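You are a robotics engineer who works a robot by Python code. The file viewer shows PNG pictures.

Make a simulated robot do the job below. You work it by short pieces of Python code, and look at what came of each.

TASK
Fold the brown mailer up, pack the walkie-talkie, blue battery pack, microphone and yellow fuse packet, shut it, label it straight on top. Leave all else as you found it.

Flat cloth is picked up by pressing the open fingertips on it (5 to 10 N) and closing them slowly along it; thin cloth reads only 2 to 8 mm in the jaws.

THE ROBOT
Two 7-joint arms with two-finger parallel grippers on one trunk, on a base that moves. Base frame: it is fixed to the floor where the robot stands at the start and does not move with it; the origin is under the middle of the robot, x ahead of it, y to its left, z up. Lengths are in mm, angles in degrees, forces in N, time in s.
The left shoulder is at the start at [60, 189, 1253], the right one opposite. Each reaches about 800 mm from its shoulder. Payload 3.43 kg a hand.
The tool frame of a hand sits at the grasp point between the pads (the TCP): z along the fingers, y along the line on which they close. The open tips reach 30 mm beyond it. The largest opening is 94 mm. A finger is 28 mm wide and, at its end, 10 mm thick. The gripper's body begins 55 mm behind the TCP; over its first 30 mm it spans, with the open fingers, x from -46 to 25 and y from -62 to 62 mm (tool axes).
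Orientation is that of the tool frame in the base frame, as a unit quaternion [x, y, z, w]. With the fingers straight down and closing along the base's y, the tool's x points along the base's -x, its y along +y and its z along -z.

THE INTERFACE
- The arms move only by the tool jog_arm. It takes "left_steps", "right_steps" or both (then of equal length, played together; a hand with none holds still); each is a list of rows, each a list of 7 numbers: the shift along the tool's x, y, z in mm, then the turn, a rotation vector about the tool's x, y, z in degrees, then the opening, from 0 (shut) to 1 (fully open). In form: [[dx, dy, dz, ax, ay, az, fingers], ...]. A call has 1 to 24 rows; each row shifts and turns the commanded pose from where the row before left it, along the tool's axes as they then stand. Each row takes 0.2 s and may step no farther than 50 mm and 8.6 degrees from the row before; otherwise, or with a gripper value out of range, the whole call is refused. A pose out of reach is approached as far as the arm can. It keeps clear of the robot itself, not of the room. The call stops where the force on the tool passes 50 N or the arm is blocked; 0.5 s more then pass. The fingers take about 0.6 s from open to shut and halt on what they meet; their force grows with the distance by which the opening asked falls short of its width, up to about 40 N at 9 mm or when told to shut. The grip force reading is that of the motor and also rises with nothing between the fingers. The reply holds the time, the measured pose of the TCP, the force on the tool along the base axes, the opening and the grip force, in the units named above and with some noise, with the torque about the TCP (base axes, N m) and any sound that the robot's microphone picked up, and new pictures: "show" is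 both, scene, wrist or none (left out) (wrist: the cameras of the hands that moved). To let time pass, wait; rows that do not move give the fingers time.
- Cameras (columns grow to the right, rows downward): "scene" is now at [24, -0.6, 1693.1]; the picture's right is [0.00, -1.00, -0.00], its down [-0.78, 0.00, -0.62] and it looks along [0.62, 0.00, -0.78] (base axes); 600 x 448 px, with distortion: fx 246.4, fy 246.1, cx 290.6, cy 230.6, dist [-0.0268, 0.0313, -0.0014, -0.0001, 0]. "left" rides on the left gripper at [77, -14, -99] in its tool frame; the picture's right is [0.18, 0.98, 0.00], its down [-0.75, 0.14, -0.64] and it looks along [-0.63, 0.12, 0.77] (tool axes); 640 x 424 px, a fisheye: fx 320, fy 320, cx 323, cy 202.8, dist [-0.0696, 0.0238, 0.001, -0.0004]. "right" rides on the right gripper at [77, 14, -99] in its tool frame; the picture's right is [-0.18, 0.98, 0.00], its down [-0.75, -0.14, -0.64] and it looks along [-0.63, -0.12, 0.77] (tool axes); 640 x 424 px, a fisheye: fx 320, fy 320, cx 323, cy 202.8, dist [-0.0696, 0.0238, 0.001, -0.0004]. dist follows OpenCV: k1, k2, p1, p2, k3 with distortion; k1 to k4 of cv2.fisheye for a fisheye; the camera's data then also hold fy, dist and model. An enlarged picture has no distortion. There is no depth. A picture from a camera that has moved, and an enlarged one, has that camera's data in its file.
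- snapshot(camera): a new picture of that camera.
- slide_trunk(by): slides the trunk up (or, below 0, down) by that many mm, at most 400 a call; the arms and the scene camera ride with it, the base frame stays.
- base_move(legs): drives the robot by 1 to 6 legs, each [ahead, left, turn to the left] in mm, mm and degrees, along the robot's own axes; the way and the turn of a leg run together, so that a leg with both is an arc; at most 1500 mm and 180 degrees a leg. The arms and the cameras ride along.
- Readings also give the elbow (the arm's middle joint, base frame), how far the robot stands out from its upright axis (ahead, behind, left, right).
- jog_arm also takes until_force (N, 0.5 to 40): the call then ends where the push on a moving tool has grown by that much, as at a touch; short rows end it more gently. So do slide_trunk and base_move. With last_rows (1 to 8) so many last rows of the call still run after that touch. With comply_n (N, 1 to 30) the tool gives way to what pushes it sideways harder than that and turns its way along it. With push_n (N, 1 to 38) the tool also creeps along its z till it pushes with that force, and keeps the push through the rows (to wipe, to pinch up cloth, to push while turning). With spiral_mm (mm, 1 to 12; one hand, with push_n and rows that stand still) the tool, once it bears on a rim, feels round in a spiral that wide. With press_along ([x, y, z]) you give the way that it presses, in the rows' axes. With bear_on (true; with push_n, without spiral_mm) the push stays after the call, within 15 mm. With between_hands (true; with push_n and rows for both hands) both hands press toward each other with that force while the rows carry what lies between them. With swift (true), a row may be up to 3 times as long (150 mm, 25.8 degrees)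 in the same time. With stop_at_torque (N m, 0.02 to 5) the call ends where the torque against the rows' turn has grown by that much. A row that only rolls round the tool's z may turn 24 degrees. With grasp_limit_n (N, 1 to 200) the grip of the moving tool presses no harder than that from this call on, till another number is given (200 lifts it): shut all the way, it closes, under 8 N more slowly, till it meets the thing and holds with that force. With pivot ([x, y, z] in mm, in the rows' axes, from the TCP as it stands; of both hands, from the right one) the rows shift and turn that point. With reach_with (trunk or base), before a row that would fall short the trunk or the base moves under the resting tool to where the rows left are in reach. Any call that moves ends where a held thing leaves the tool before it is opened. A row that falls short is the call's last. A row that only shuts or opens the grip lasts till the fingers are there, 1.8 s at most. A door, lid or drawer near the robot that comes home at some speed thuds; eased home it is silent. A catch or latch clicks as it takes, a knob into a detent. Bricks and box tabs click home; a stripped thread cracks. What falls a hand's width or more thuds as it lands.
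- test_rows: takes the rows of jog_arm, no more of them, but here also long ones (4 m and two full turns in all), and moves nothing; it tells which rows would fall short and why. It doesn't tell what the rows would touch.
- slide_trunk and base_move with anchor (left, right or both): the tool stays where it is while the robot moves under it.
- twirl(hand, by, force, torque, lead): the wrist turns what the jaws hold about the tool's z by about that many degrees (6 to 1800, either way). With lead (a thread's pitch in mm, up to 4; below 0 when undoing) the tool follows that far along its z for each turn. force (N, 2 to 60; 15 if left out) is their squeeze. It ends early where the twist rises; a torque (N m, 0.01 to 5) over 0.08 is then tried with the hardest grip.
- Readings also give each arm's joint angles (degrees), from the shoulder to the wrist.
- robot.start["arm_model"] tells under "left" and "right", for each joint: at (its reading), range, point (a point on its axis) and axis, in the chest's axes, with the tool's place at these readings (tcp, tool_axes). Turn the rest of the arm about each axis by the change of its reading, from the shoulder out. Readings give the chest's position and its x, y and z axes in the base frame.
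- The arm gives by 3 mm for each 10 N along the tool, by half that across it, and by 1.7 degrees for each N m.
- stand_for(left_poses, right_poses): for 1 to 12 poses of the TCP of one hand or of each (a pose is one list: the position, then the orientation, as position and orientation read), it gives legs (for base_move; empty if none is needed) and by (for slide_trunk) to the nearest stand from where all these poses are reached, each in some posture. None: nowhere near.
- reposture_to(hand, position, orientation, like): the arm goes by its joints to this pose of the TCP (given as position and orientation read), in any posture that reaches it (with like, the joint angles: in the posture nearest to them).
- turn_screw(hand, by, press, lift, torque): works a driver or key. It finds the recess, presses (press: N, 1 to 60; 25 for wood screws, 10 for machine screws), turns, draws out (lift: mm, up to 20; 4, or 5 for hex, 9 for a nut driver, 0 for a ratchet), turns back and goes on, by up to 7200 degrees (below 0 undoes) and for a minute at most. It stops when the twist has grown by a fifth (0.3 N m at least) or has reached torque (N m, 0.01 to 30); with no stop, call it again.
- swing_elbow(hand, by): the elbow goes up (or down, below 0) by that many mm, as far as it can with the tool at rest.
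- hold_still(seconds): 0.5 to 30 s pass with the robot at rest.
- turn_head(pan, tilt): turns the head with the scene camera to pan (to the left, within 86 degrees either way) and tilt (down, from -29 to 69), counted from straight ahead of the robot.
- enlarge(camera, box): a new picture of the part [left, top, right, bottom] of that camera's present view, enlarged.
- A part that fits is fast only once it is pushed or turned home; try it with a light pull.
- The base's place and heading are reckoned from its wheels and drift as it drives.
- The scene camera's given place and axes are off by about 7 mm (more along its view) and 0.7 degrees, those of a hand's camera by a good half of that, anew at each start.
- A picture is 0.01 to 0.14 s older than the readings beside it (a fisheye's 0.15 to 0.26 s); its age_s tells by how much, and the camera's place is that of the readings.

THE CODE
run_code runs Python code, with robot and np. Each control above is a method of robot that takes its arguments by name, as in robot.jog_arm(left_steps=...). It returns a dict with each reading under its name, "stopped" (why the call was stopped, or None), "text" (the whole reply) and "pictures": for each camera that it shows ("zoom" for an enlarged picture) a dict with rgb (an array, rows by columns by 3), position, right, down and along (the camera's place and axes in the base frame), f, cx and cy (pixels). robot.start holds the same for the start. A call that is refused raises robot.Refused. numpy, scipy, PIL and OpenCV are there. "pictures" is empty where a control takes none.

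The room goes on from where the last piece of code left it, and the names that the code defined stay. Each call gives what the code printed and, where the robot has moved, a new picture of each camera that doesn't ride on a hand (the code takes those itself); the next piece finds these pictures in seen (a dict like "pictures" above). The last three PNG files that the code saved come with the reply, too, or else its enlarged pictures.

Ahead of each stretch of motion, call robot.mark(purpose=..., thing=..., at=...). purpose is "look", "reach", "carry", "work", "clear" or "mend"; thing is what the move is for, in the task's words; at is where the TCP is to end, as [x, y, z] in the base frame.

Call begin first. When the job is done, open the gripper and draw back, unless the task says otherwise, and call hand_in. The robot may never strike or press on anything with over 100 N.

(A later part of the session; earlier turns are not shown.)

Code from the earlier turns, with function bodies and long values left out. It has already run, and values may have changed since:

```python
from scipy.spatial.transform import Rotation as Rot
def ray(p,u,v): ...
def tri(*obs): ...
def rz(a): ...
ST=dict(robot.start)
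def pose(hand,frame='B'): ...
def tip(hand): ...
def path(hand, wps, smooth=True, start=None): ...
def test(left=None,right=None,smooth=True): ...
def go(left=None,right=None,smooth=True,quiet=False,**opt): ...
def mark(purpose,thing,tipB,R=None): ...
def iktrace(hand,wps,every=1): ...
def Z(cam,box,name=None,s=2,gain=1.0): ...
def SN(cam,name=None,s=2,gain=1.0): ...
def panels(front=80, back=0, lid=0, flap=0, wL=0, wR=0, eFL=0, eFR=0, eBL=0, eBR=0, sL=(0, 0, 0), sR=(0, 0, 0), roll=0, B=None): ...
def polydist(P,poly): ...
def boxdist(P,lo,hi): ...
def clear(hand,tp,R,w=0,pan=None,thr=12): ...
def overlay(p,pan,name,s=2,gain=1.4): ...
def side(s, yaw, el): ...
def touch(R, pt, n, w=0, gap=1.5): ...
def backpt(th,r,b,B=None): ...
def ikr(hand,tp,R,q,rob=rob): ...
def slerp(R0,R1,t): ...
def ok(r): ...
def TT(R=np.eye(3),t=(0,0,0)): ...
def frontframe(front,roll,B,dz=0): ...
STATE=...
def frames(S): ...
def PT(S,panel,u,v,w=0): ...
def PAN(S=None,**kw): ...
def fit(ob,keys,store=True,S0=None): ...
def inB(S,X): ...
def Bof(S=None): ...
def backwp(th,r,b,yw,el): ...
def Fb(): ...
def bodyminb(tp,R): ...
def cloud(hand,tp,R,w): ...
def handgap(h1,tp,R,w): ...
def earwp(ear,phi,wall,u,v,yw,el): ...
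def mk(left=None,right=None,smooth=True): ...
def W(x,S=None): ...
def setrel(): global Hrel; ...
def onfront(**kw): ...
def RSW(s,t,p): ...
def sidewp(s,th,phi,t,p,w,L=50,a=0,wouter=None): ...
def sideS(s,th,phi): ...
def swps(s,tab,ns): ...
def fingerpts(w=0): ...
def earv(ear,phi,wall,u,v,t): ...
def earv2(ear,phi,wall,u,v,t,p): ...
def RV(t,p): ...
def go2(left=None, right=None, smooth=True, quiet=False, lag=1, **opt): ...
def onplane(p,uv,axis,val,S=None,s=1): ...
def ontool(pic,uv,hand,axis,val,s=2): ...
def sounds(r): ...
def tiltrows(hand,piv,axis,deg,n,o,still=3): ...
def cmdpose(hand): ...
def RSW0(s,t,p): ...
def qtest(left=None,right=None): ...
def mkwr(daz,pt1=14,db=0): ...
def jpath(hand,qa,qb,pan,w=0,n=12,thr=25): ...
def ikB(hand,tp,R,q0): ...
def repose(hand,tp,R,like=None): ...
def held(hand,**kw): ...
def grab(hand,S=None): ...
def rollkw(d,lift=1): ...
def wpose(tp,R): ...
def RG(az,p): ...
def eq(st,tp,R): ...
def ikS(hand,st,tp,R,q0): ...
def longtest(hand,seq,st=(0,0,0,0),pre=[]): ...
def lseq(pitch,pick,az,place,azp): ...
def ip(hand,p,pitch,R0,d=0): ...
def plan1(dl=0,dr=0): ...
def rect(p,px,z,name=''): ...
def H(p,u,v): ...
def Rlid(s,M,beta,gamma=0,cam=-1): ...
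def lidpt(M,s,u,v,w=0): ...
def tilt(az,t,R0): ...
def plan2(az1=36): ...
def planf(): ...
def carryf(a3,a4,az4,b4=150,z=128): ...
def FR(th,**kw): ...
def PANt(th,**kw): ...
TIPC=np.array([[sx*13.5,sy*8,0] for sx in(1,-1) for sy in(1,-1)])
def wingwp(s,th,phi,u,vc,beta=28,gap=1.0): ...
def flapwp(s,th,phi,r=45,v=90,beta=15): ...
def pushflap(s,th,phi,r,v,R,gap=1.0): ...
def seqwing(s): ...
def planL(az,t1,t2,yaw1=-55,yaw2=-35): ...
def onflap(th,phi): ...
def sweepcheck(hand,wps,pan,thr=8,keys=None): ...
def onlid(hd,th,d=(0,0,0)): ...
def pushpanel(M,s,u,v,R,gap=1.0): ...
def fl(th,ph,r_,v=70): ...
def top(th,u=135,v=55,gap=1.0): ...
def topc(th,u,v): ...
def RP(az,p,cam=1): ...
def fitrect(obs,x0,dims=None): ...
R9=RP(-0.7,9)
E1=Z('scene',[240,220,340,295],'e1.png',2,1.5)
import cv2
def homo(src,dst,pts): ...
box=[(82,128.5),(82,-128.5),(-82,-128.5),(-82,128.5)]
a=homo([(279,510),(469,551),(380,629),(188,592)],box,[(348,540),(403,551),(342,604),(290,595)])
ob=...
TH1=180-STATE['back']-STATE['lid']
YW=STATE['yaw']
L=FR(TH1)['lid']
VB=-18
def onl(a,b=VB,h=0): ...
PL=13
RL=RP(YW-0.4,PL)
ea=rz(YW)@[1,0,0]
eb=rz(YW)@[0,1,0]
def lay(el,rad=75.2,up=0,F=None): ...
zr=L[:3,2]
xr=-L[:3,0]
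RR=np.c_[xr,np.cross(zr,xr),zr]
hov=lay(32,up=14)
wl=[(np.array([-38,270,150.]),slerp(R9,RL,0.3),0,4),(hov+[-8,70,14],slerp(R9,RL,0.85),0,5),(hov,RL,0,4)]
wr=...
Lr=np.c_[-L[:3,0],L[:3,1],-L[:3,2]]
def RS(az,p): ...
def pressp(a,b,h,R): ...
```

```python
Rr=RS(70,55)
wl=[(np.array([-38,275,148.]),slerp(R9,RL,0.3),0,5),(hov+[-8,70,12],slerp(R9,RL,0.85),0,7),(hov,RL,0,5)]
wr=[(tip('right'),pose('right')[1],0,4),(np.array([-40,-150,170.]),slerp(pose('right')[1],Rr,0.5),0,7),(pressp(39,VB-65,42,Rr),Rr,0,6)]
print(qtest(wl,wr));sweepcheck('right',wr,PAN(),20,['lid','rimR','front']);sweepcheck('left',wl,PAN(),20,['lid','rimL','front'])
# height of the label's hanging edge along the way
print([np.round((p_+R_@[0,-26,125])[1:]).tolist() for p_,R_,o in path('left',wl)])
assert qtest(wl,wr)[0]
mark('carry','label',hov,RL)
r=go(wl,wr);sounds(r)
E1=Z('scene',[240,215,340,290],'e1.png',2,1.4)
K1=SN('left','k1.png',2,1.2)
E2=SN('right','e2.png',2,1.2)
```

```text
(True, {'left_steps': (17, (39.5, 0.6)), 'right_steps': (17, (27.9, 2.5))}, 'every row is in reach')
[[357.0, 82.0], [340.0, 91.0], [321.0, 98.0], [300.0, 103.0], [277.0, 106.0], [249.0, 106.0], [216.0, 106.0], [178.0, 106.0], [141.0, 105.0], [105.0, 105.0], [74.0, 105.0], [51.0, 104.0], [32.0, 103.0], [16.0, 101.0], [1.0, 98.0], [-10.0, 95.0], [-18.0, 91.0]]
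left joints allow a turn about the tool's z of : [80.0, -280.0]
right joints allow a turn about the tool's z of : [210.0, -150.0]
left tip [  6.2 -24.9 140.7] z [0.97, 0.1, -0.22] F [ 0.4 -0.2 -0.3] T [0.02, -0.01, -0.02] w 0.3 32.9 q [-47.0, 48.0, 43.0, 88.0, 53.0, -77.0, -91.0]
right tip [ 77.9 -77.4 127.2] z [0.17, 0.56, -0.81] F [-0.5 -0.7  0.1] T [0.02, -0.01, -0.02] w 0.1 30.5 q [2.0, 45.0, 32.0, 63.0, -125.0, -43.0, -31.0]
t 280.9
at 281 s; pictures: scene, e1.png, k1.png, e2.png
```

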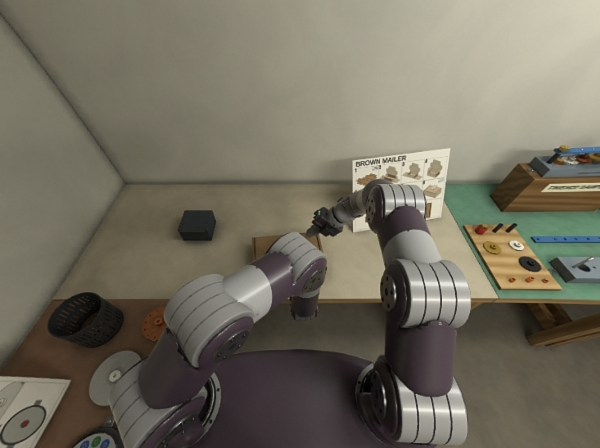

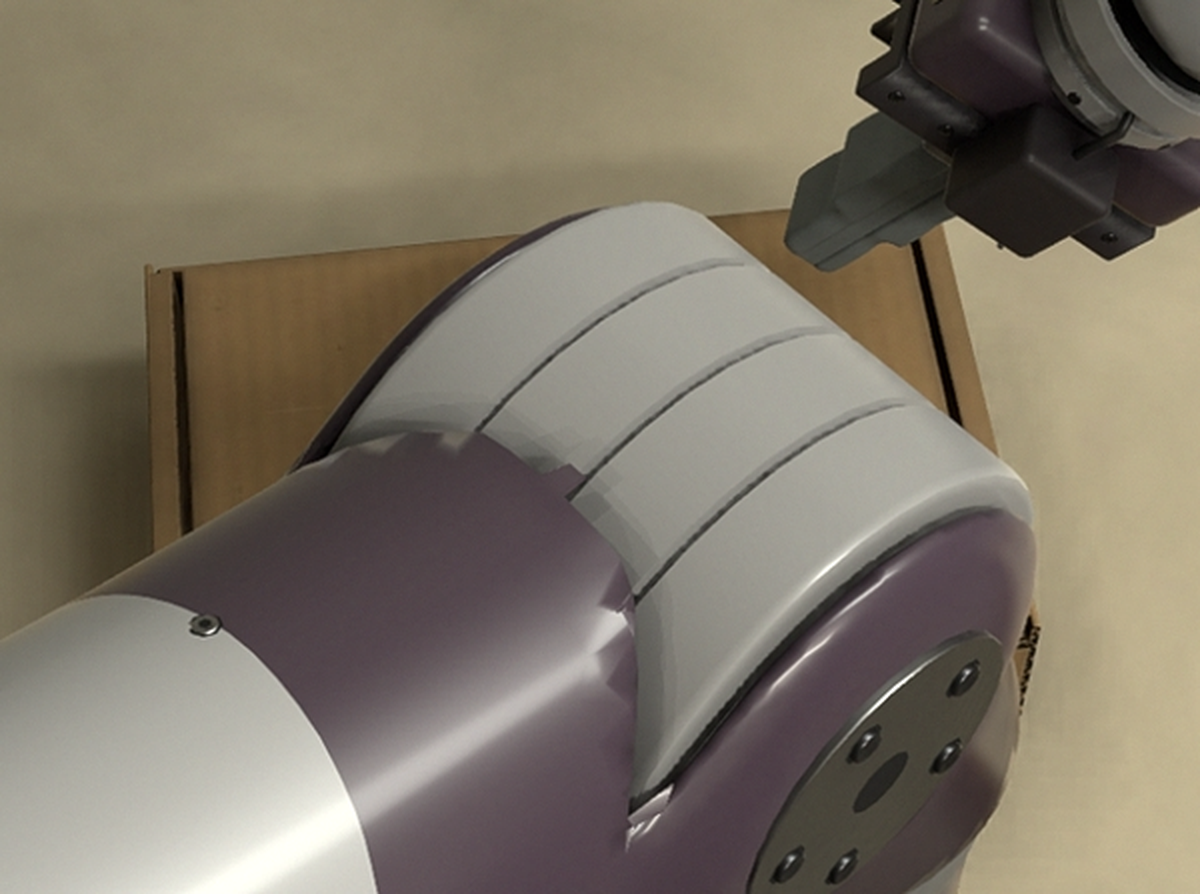

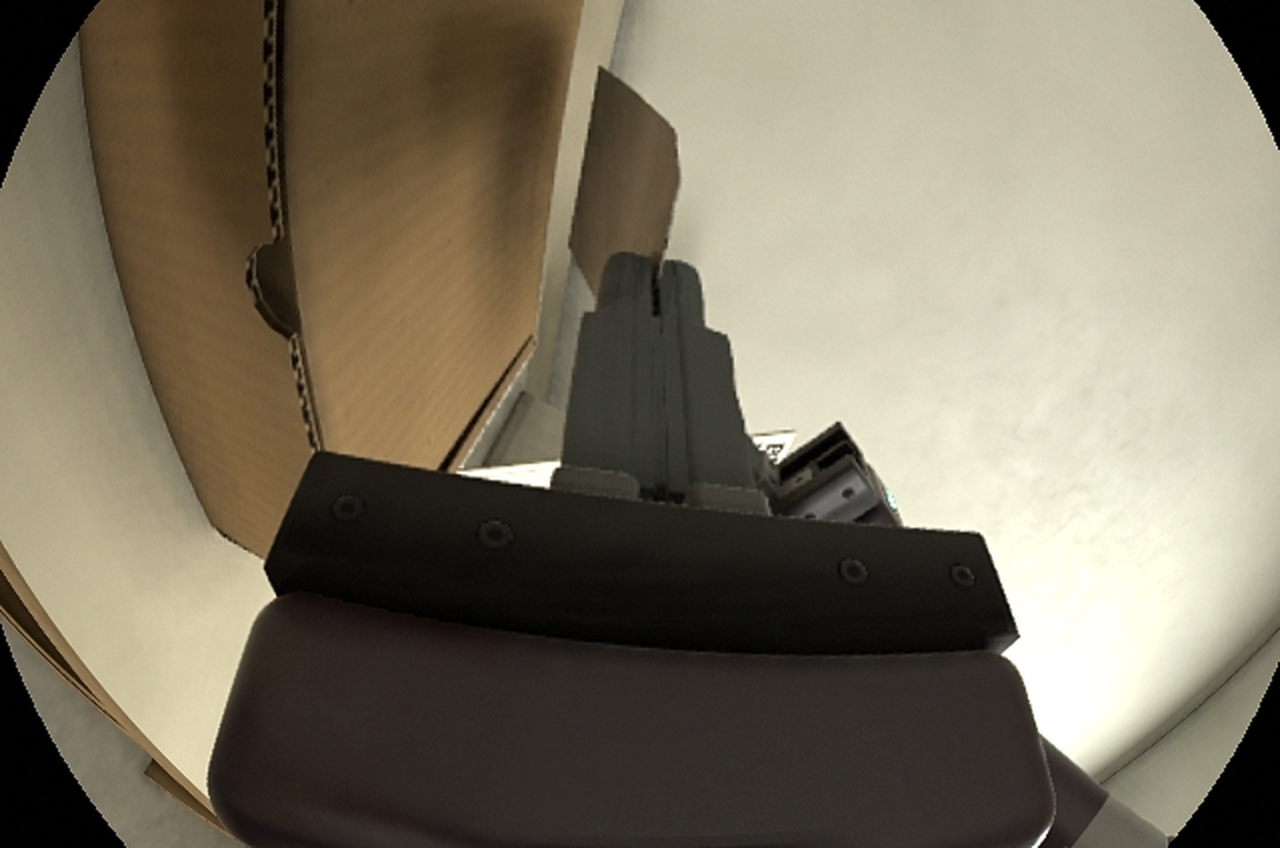

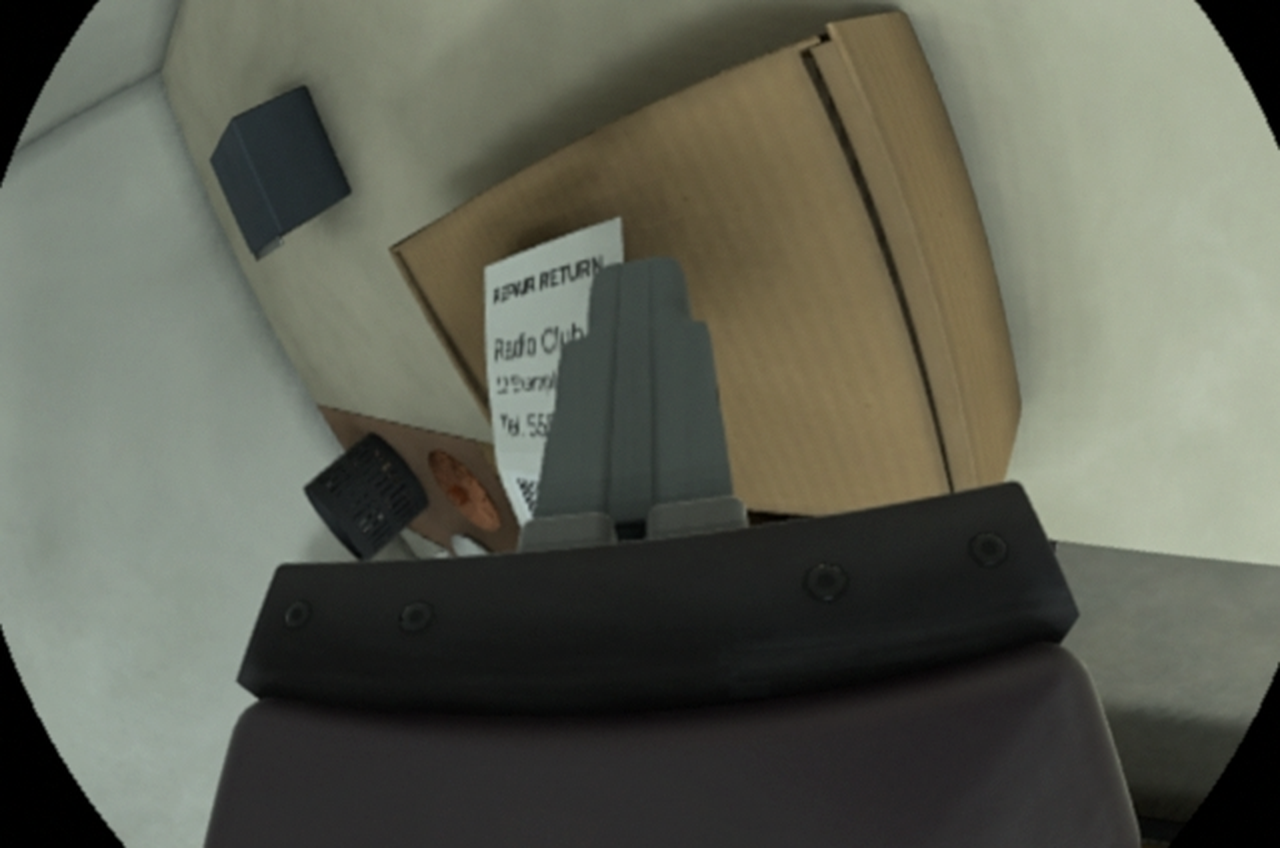

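```python
fL,e1=tri(H(K1,598,66),H(E2,484,268));fR,e2=tri(H(K1,569,245),H(E2,621,217));print(fL,e1,fR,e2)
print('in box',inB(STATE,fL),inB(STATE,fR),'width',np.linalg.norm(fL-fR),'edge yaw',np.degrees(np.arctan2(-(fL-fR)[0],(fL-fR)[1])))
p,R=pose('left');print('tool yaw',np.degrees(np.arctan2(R[1,2],R[0,2])),np.degrees(np.arctan2(-R[0,0],R[1,0])),'roll',np.degrees(R[2,0]),R.T@(fL-p),R.T@(fR-p))
overlay(E2,PAN(),'e2o.png');overlay(K1,PAN(),'k1o.png')
E2z=Z('right',[170,0,520,260],'e2z.png',2,1.2)
```

```text
[85.6 23.9 97.7] [2.4757402107380204, 2.475740210738019] [ 93.5 -49.8  96.1] [0.8891077604850497, 0.889107760485024]
in box [53.9 23.8 97.2] [ 53.8 -50.4  95.6] width 74.22030258027776 edge yaw 6.066273481535975
tool yaw 5.881900197257244 5.865159005533936 roll 0.07371606069356856 [ 40.4 -23.3 121.4] [-33.8 -24.8 122. ]
at 281 s; pictures: e2o.png, k1o.png, e2z.png
```

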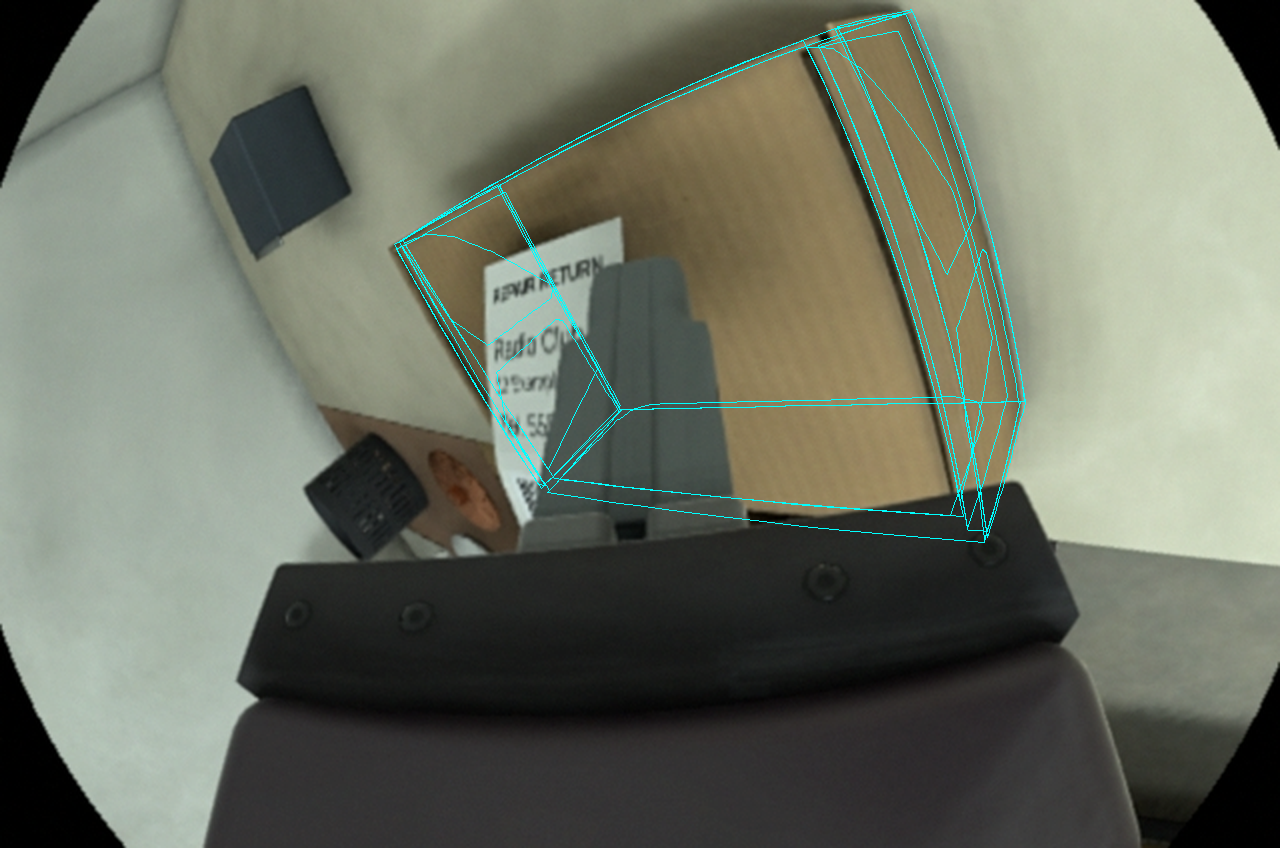

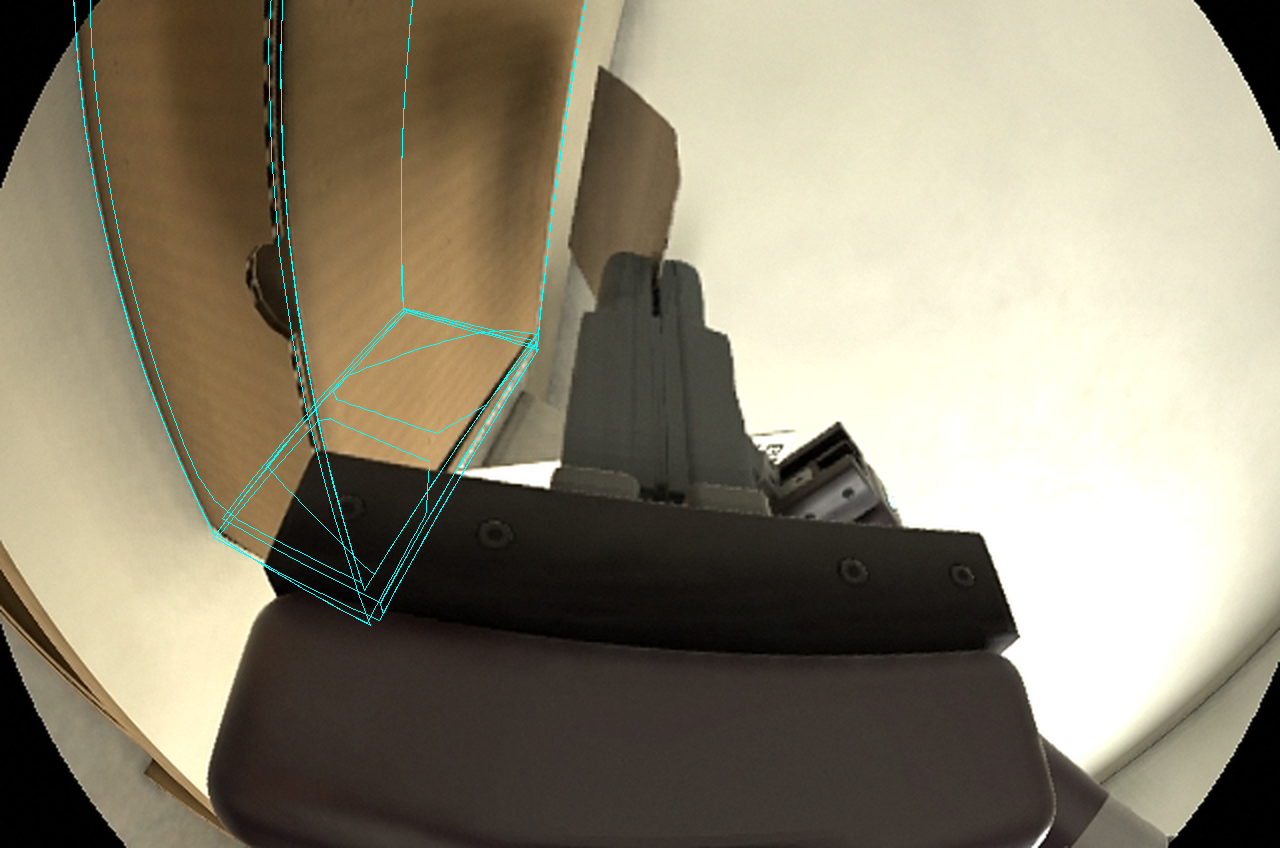

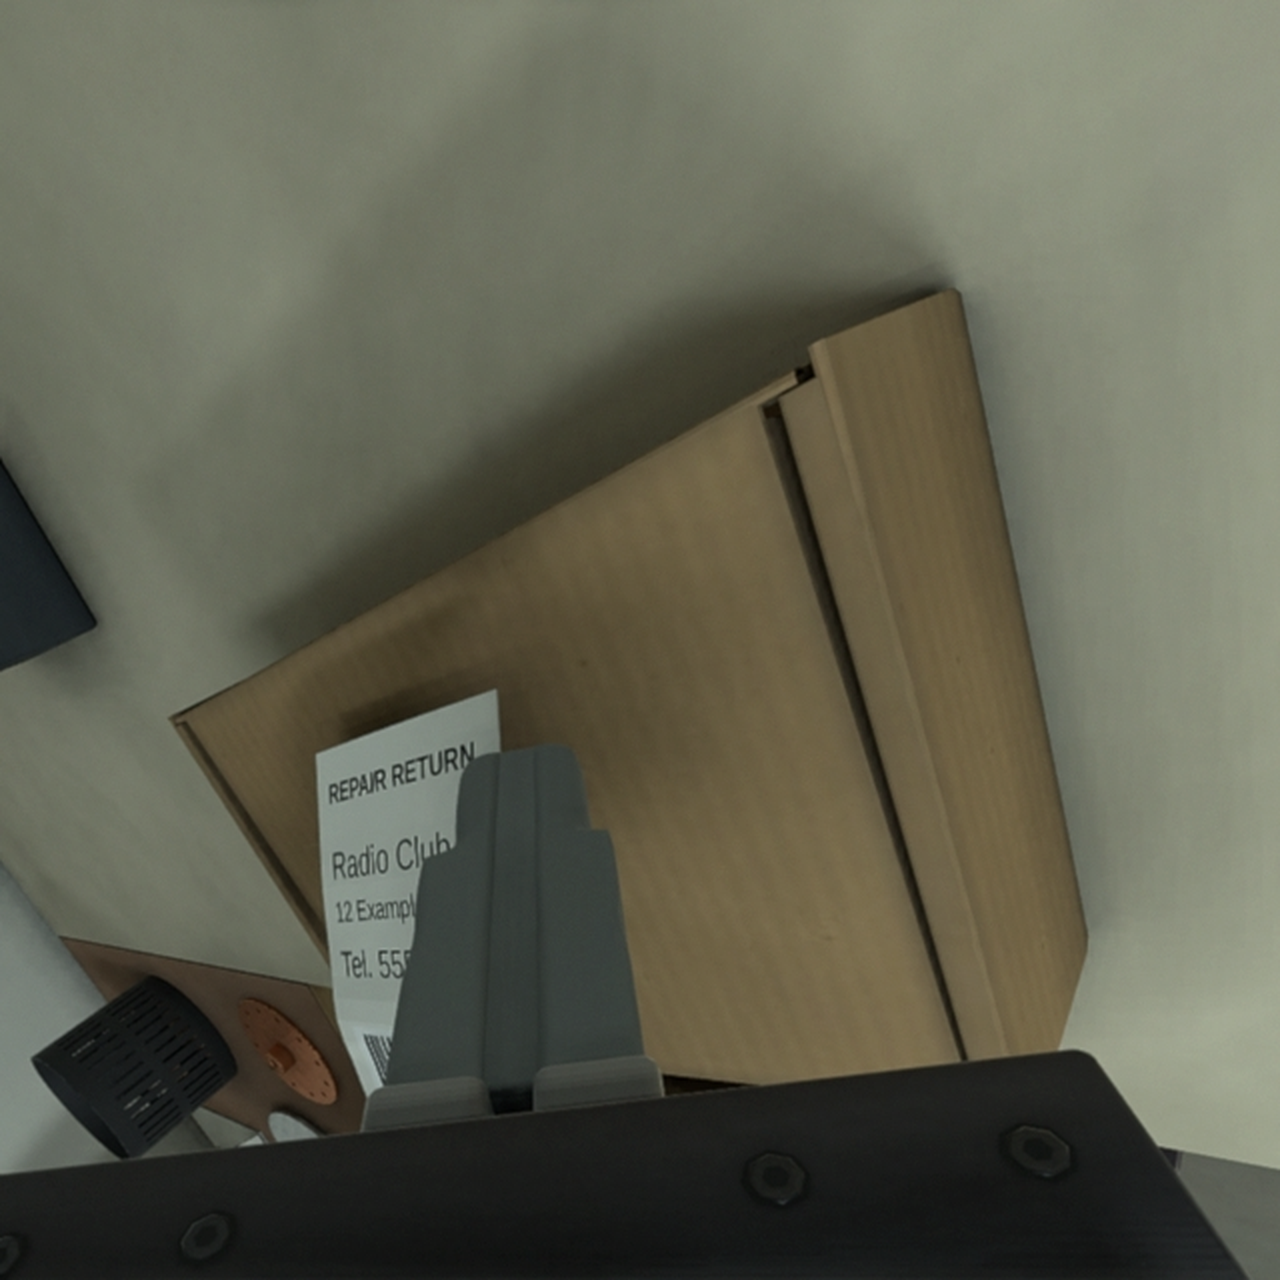

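```python
wl=[(lay(32),RL,0,3),(lay(20),RL,0,2),(lay(11),RL,0,2),(lay(7),RL,0,2)]
wr=[(tip('right'),Rr,0,3),(pressp(40,VB-22,30,Rr),Rr,0,3),(pressp(39,VB,14,Rr),Rr,0,3)]
print(qtest(wl,wr));assert qtest(wl,wr)[0]
mark('carry','label',wl[-1][0],RL)
r=go(wl,wr);sounds(r)
print(inB(STATE,tip('left')),inB(STATE,tip('right')))
K1=SN('left','k1.png',2,1.2)
E2=SN('right','e2.png',2,1.2)
K3=Z('left',[230,20,400,190],'k3.png',2,1.4)
```

```text
(True, {'left_steps': (9, (8.1, 0.1)), 'right_steps': (9, (19.3, 0.1))}, 'every row is in reach')
left joints allow a turn about the tool's z of : [80.0, -280.0]
right joints allow a turn about the tool's z of : [210.0, -160.0]
left tip [ -1.3 -28.5  92.4] z [0.97, 0.09, -0.22] F [ 1.  -0.5 -0.2] T [0.01, -0.03, 0.02] w 0.3 32.7 q [-48.0, 57.0, 43.0, 81.0, 54.0, -78.0, -88.0]
right tip [ 77.3 -13.2  97.9] z [0.16, 0.57, -0.81] F [-0.3 -0.2  0. ] T [0.0, 0.01, -0.02] w 0.1 30.8 q [-6.0, 50.0, 32.0, 60.0, -120.0, -39.0, -29.0]
t 283.1
[-38.1 -19.   91.9] [ 41.6 -12.2  97.4]
at 283 s; pictures: scene, k1.png, e2.png, k3.png
```

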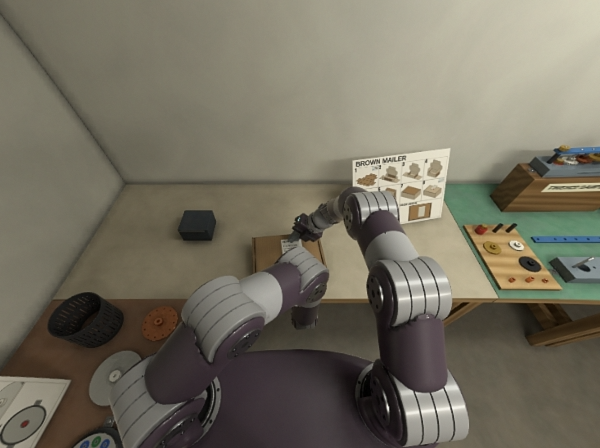

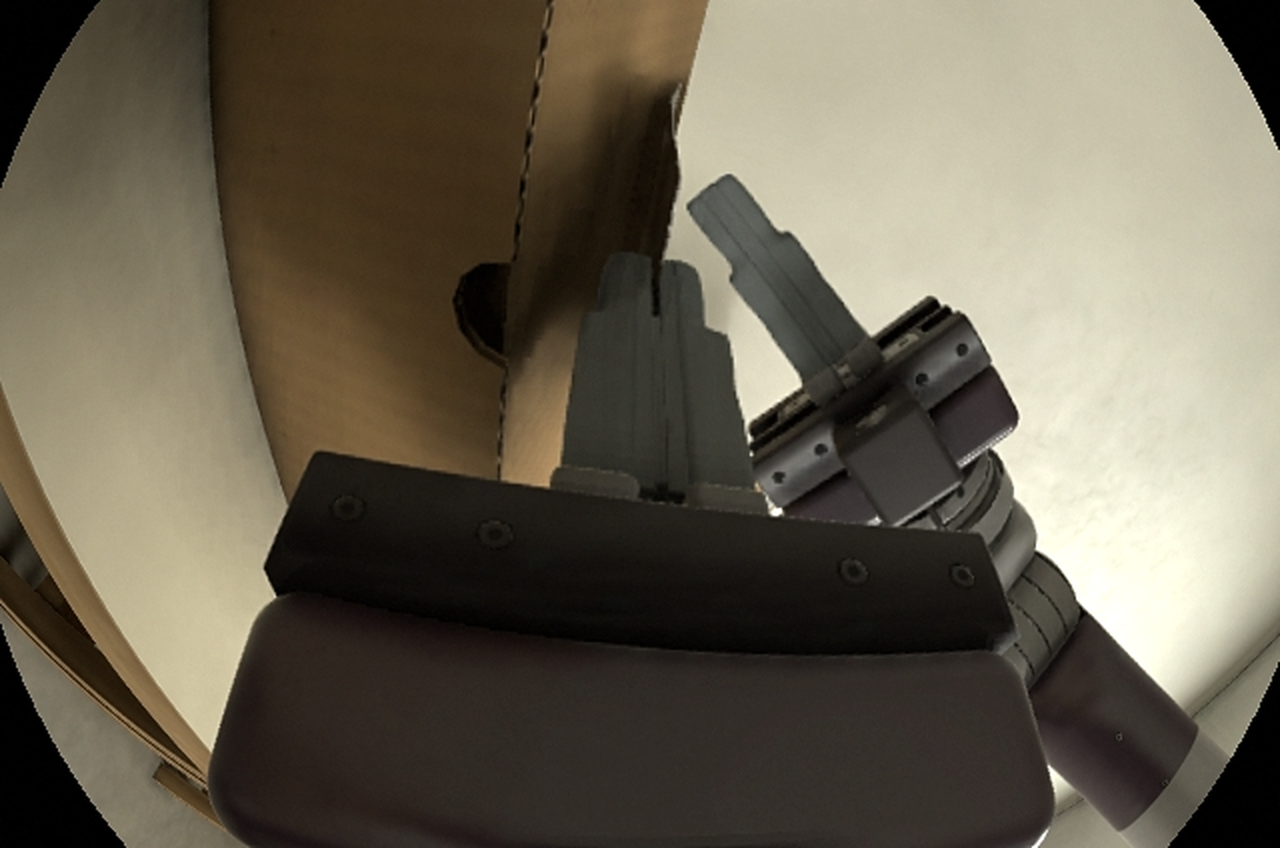

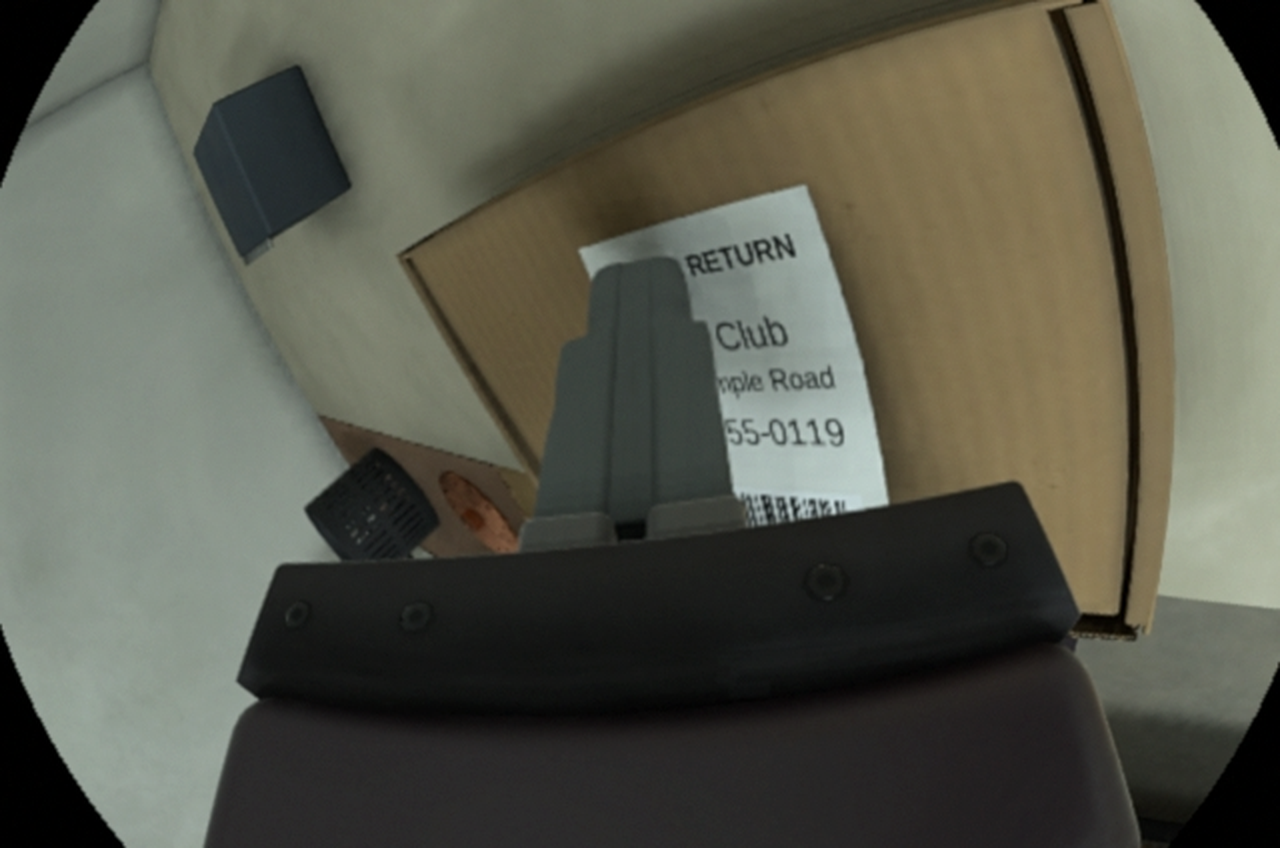

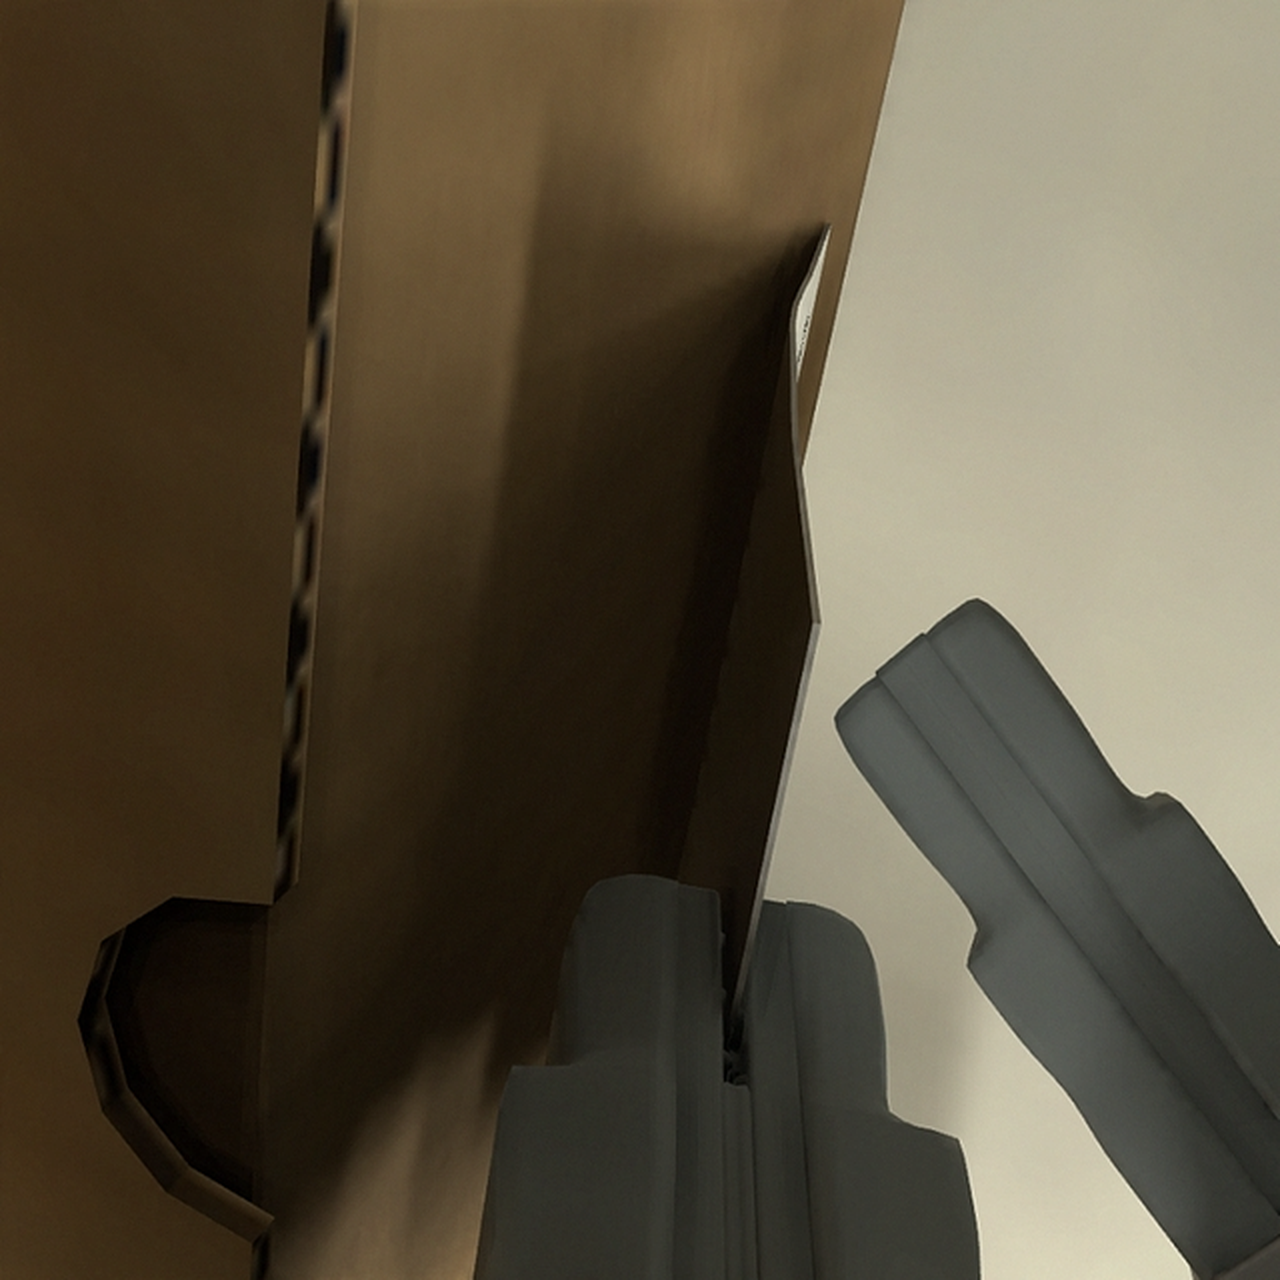

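```python
def lidxy(pic,u,v,h=0):
    o,d=ray(*H(pic,u,v));n=L[:3,2];P0_=onl(0,0,h);X=o+d*((P0_-o)@n)/(d@n);return np.round(inB(STATE,X)[:2],1)
pts={n:lidxy(E2,*px) for n,px in dict(farL=(580,249),farR=(806,186),r1=(843,290),lidBR=(1049,11),lidFR=(1122,615),lidBL=(411,257),lidmidR=(1125,330)).items()}
print(pts)
ang=lambda p,q:np.degrees(np.arctan2(-(p-q)[0],(p-q)[1]))
print('label far edge',ang(pts['farL'],pts['farR']),'lid back edge',ang(pts['lidBL'],pts['lidBR']),'lid right edge',np.degrees(np.arctan2(*(pts['lidBR']-pts['lidFR'])[::-1])),'label right edge',np.degrees(np.arctan2(*(pts['farR']-pts['r1'])[::-1])))
```

```text
{'farL': array([57.6, 24.1]), 'farR': array([ 57.3, -52.5]), 'r1': array([ 31.7, -51.1]), 'lidBR': array([  79.9, -114.6]), 'lidFR': array([ -80.6, -116.4]), 'lidBL': array([ 79.1, 122.2]), 'lidmidR': array([  16.6, -115.1])}
label far edge -0.22439485602064654 lid back edge 0.19356608626324223 lid right edge 0.6425425521354307 label right edge -3.130244862219093
at 283 s; pictures: none, as the robot has not moved
```

```python
VB2=-15
wr=[(pressp(39,VB2,1,Rr),Rr,0,3),(pressp(39,VB2,-7,Rr),Rr,0,4)]
mark('work','label',pressp(39,VB2,0,Rr),Rr)
r=go(None,wr,until_force=12);sounds(r)
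print(inB(STATE,tip('left')),inB(STATE,tip('right')),inB(STATE,pressp(39,VB2,0,Rr)))
E2=SN('right','e2.png',2,1.2)
K3=Z('left',[230,20,400,190],'k3.png',2,1.4)
```

```text
STOPPED: stopped in row 7 (right hand): the force on the tool changed by as much as was asked; the commanded pose now lies on the row's line, as far along as the tool got
right joints allow a turn about the tool's z of : [210.0, -160.0]
stopped in row 7 (right hand) : the force on the tool changed by as much as was asked; the commanded pose now lies on the row's line, as far along as the tool got
left tip [ -0.9 -28.3  92.6] z [0.97, 0.09, -0.22] F [-1.1  0.   0.1] T [0.05, -0.0, 0.01] w 0.3 32.9 q [-48.0, 57.0, 43.0, 81.0, 54.0, -78.0, -88.0]
right tip [ 76.9 -10.1  83.4] z [0.17, 0.57, -0.81] F [ 0.3 -0.1  3.1] T [0.04, -0.0, 0.02] w 0.1 31.0 q [-6.0, 52.0, 33.0, 59.0, -118.0, -38.0, -31.0]
t 285.0
[-37.8 -18.9  92.1] [41.6 -9.1 82.9] [41.4 -8.8 82.2]
at 285 s; pictures: scene, e2.png, k3.png
```

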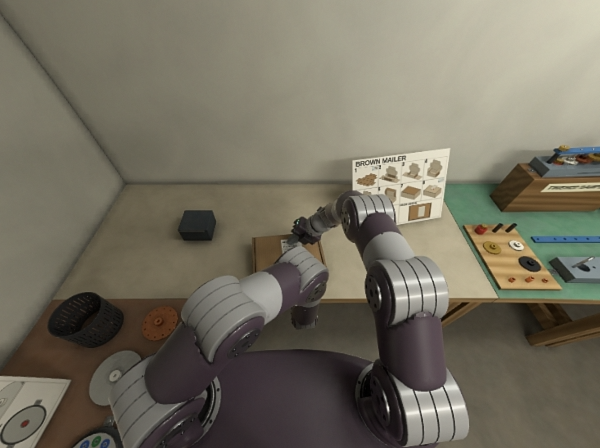

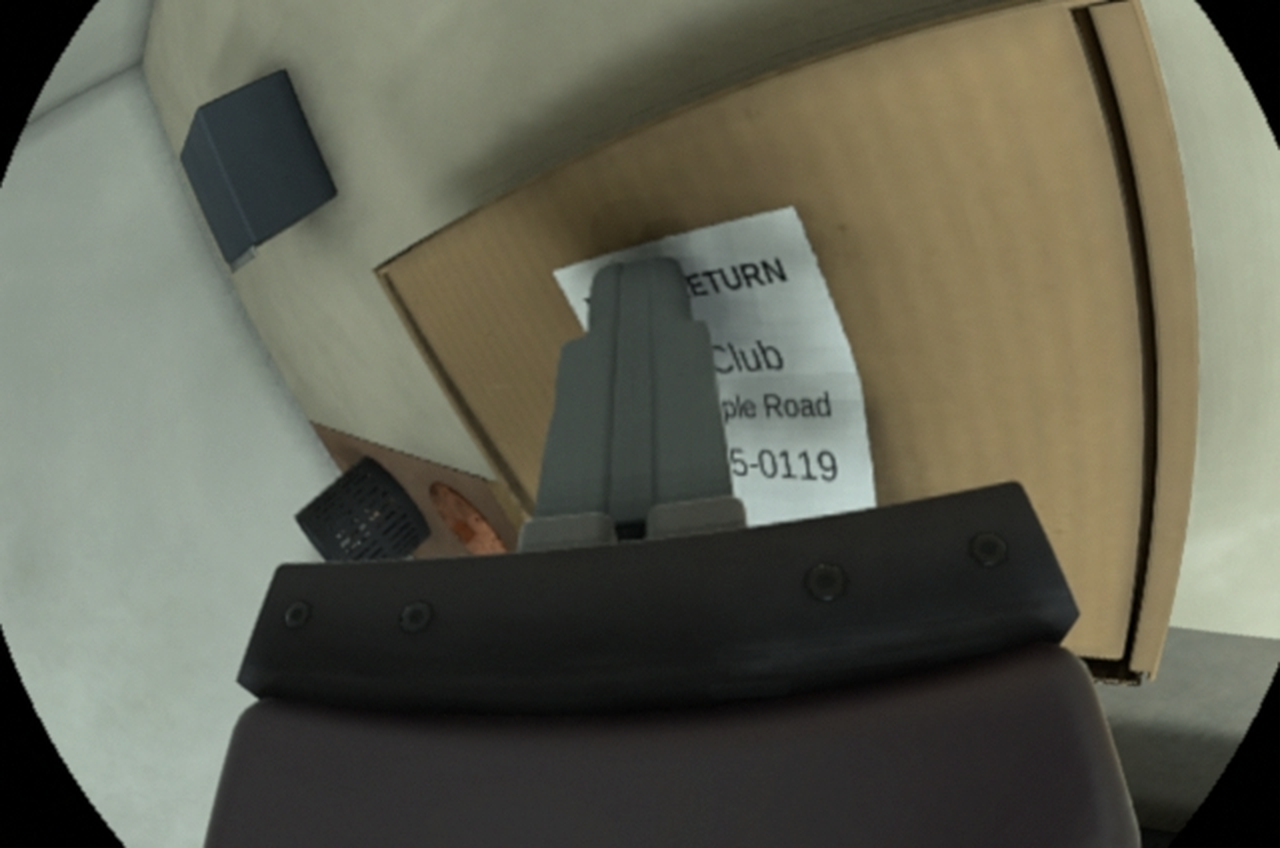

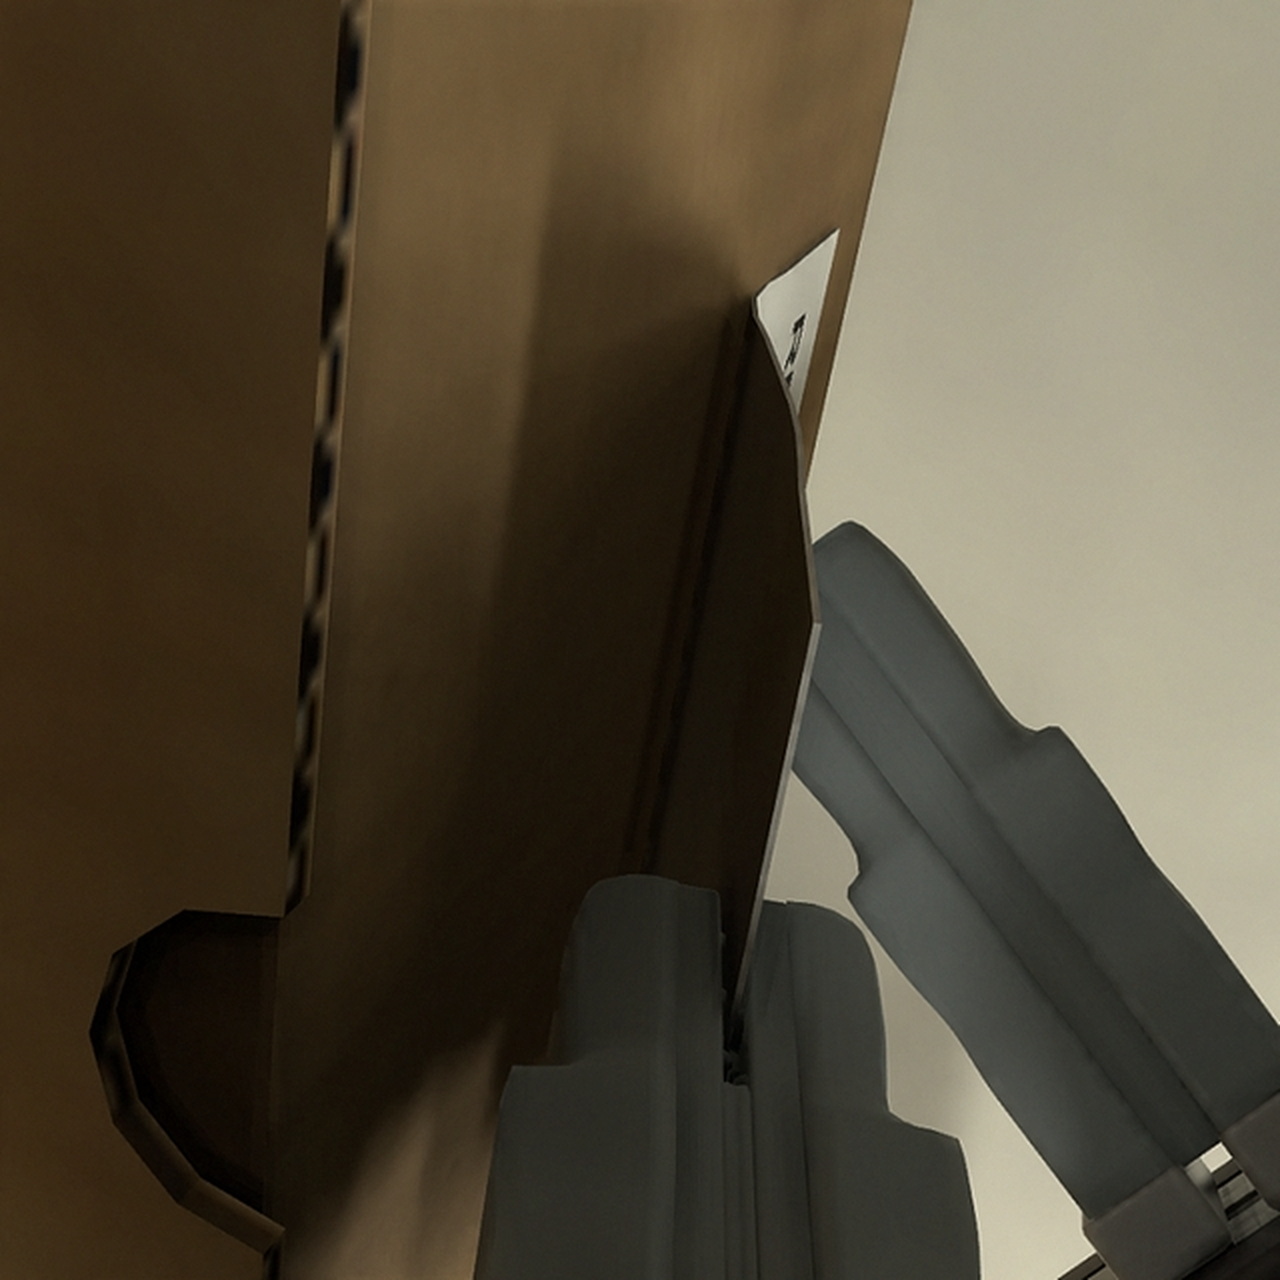

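```python
t0=tip('left')
wl=[(t0+[0,0,0.7],RL,0.075,2),(t0-RL[:,2]*14+[0,0,0.7],RL,0.075,2),(t0-RL[:,2]*22-ea*22,RL,0.075,3)]
print(qtest(wl));assert qtest(wl)[0]
mark('clear','label',wl[-1][0],RL)
r=go(wl,grasp_limit_n=200);sounds(r)
print(inB(STATE,tip('left')))
E2=SN('right','e2.png',2,1.2)
K3=Z('left',[200,20,400,220],'k3.png',2,1.4)
```

```text
(True, {'left_steps': (7, (11.2, 0.2))}, 'every row is in reach')
left joints allow a turn about the tool's z of : [90.0, -270.0]
left tip [-44.2 -34.1  99.2] z [0.97, 0.09, -0.22] F [0.2 0.6 1.3] T [0.03, 0.02, -0.05] w 7.7 0.1 q [-56.0, 54.0, 46.0, 86.0, 60.0, -80.0, -85.0]
right tip [ 77.  -10.   83.4] z [0.17, 0.57, -0.81] F [ 0.3 -1.6  3.2] T [0.03, 0.02, 0.01] w 0.1 31.4 q [-6.0, 52.0, 33.0, 59.0, -118.0, -38.0, -31.0]
t 286.8
[-81.4 -20.1  98.7]
at 287 s; pictures: scene, e2.png, k3.png
```

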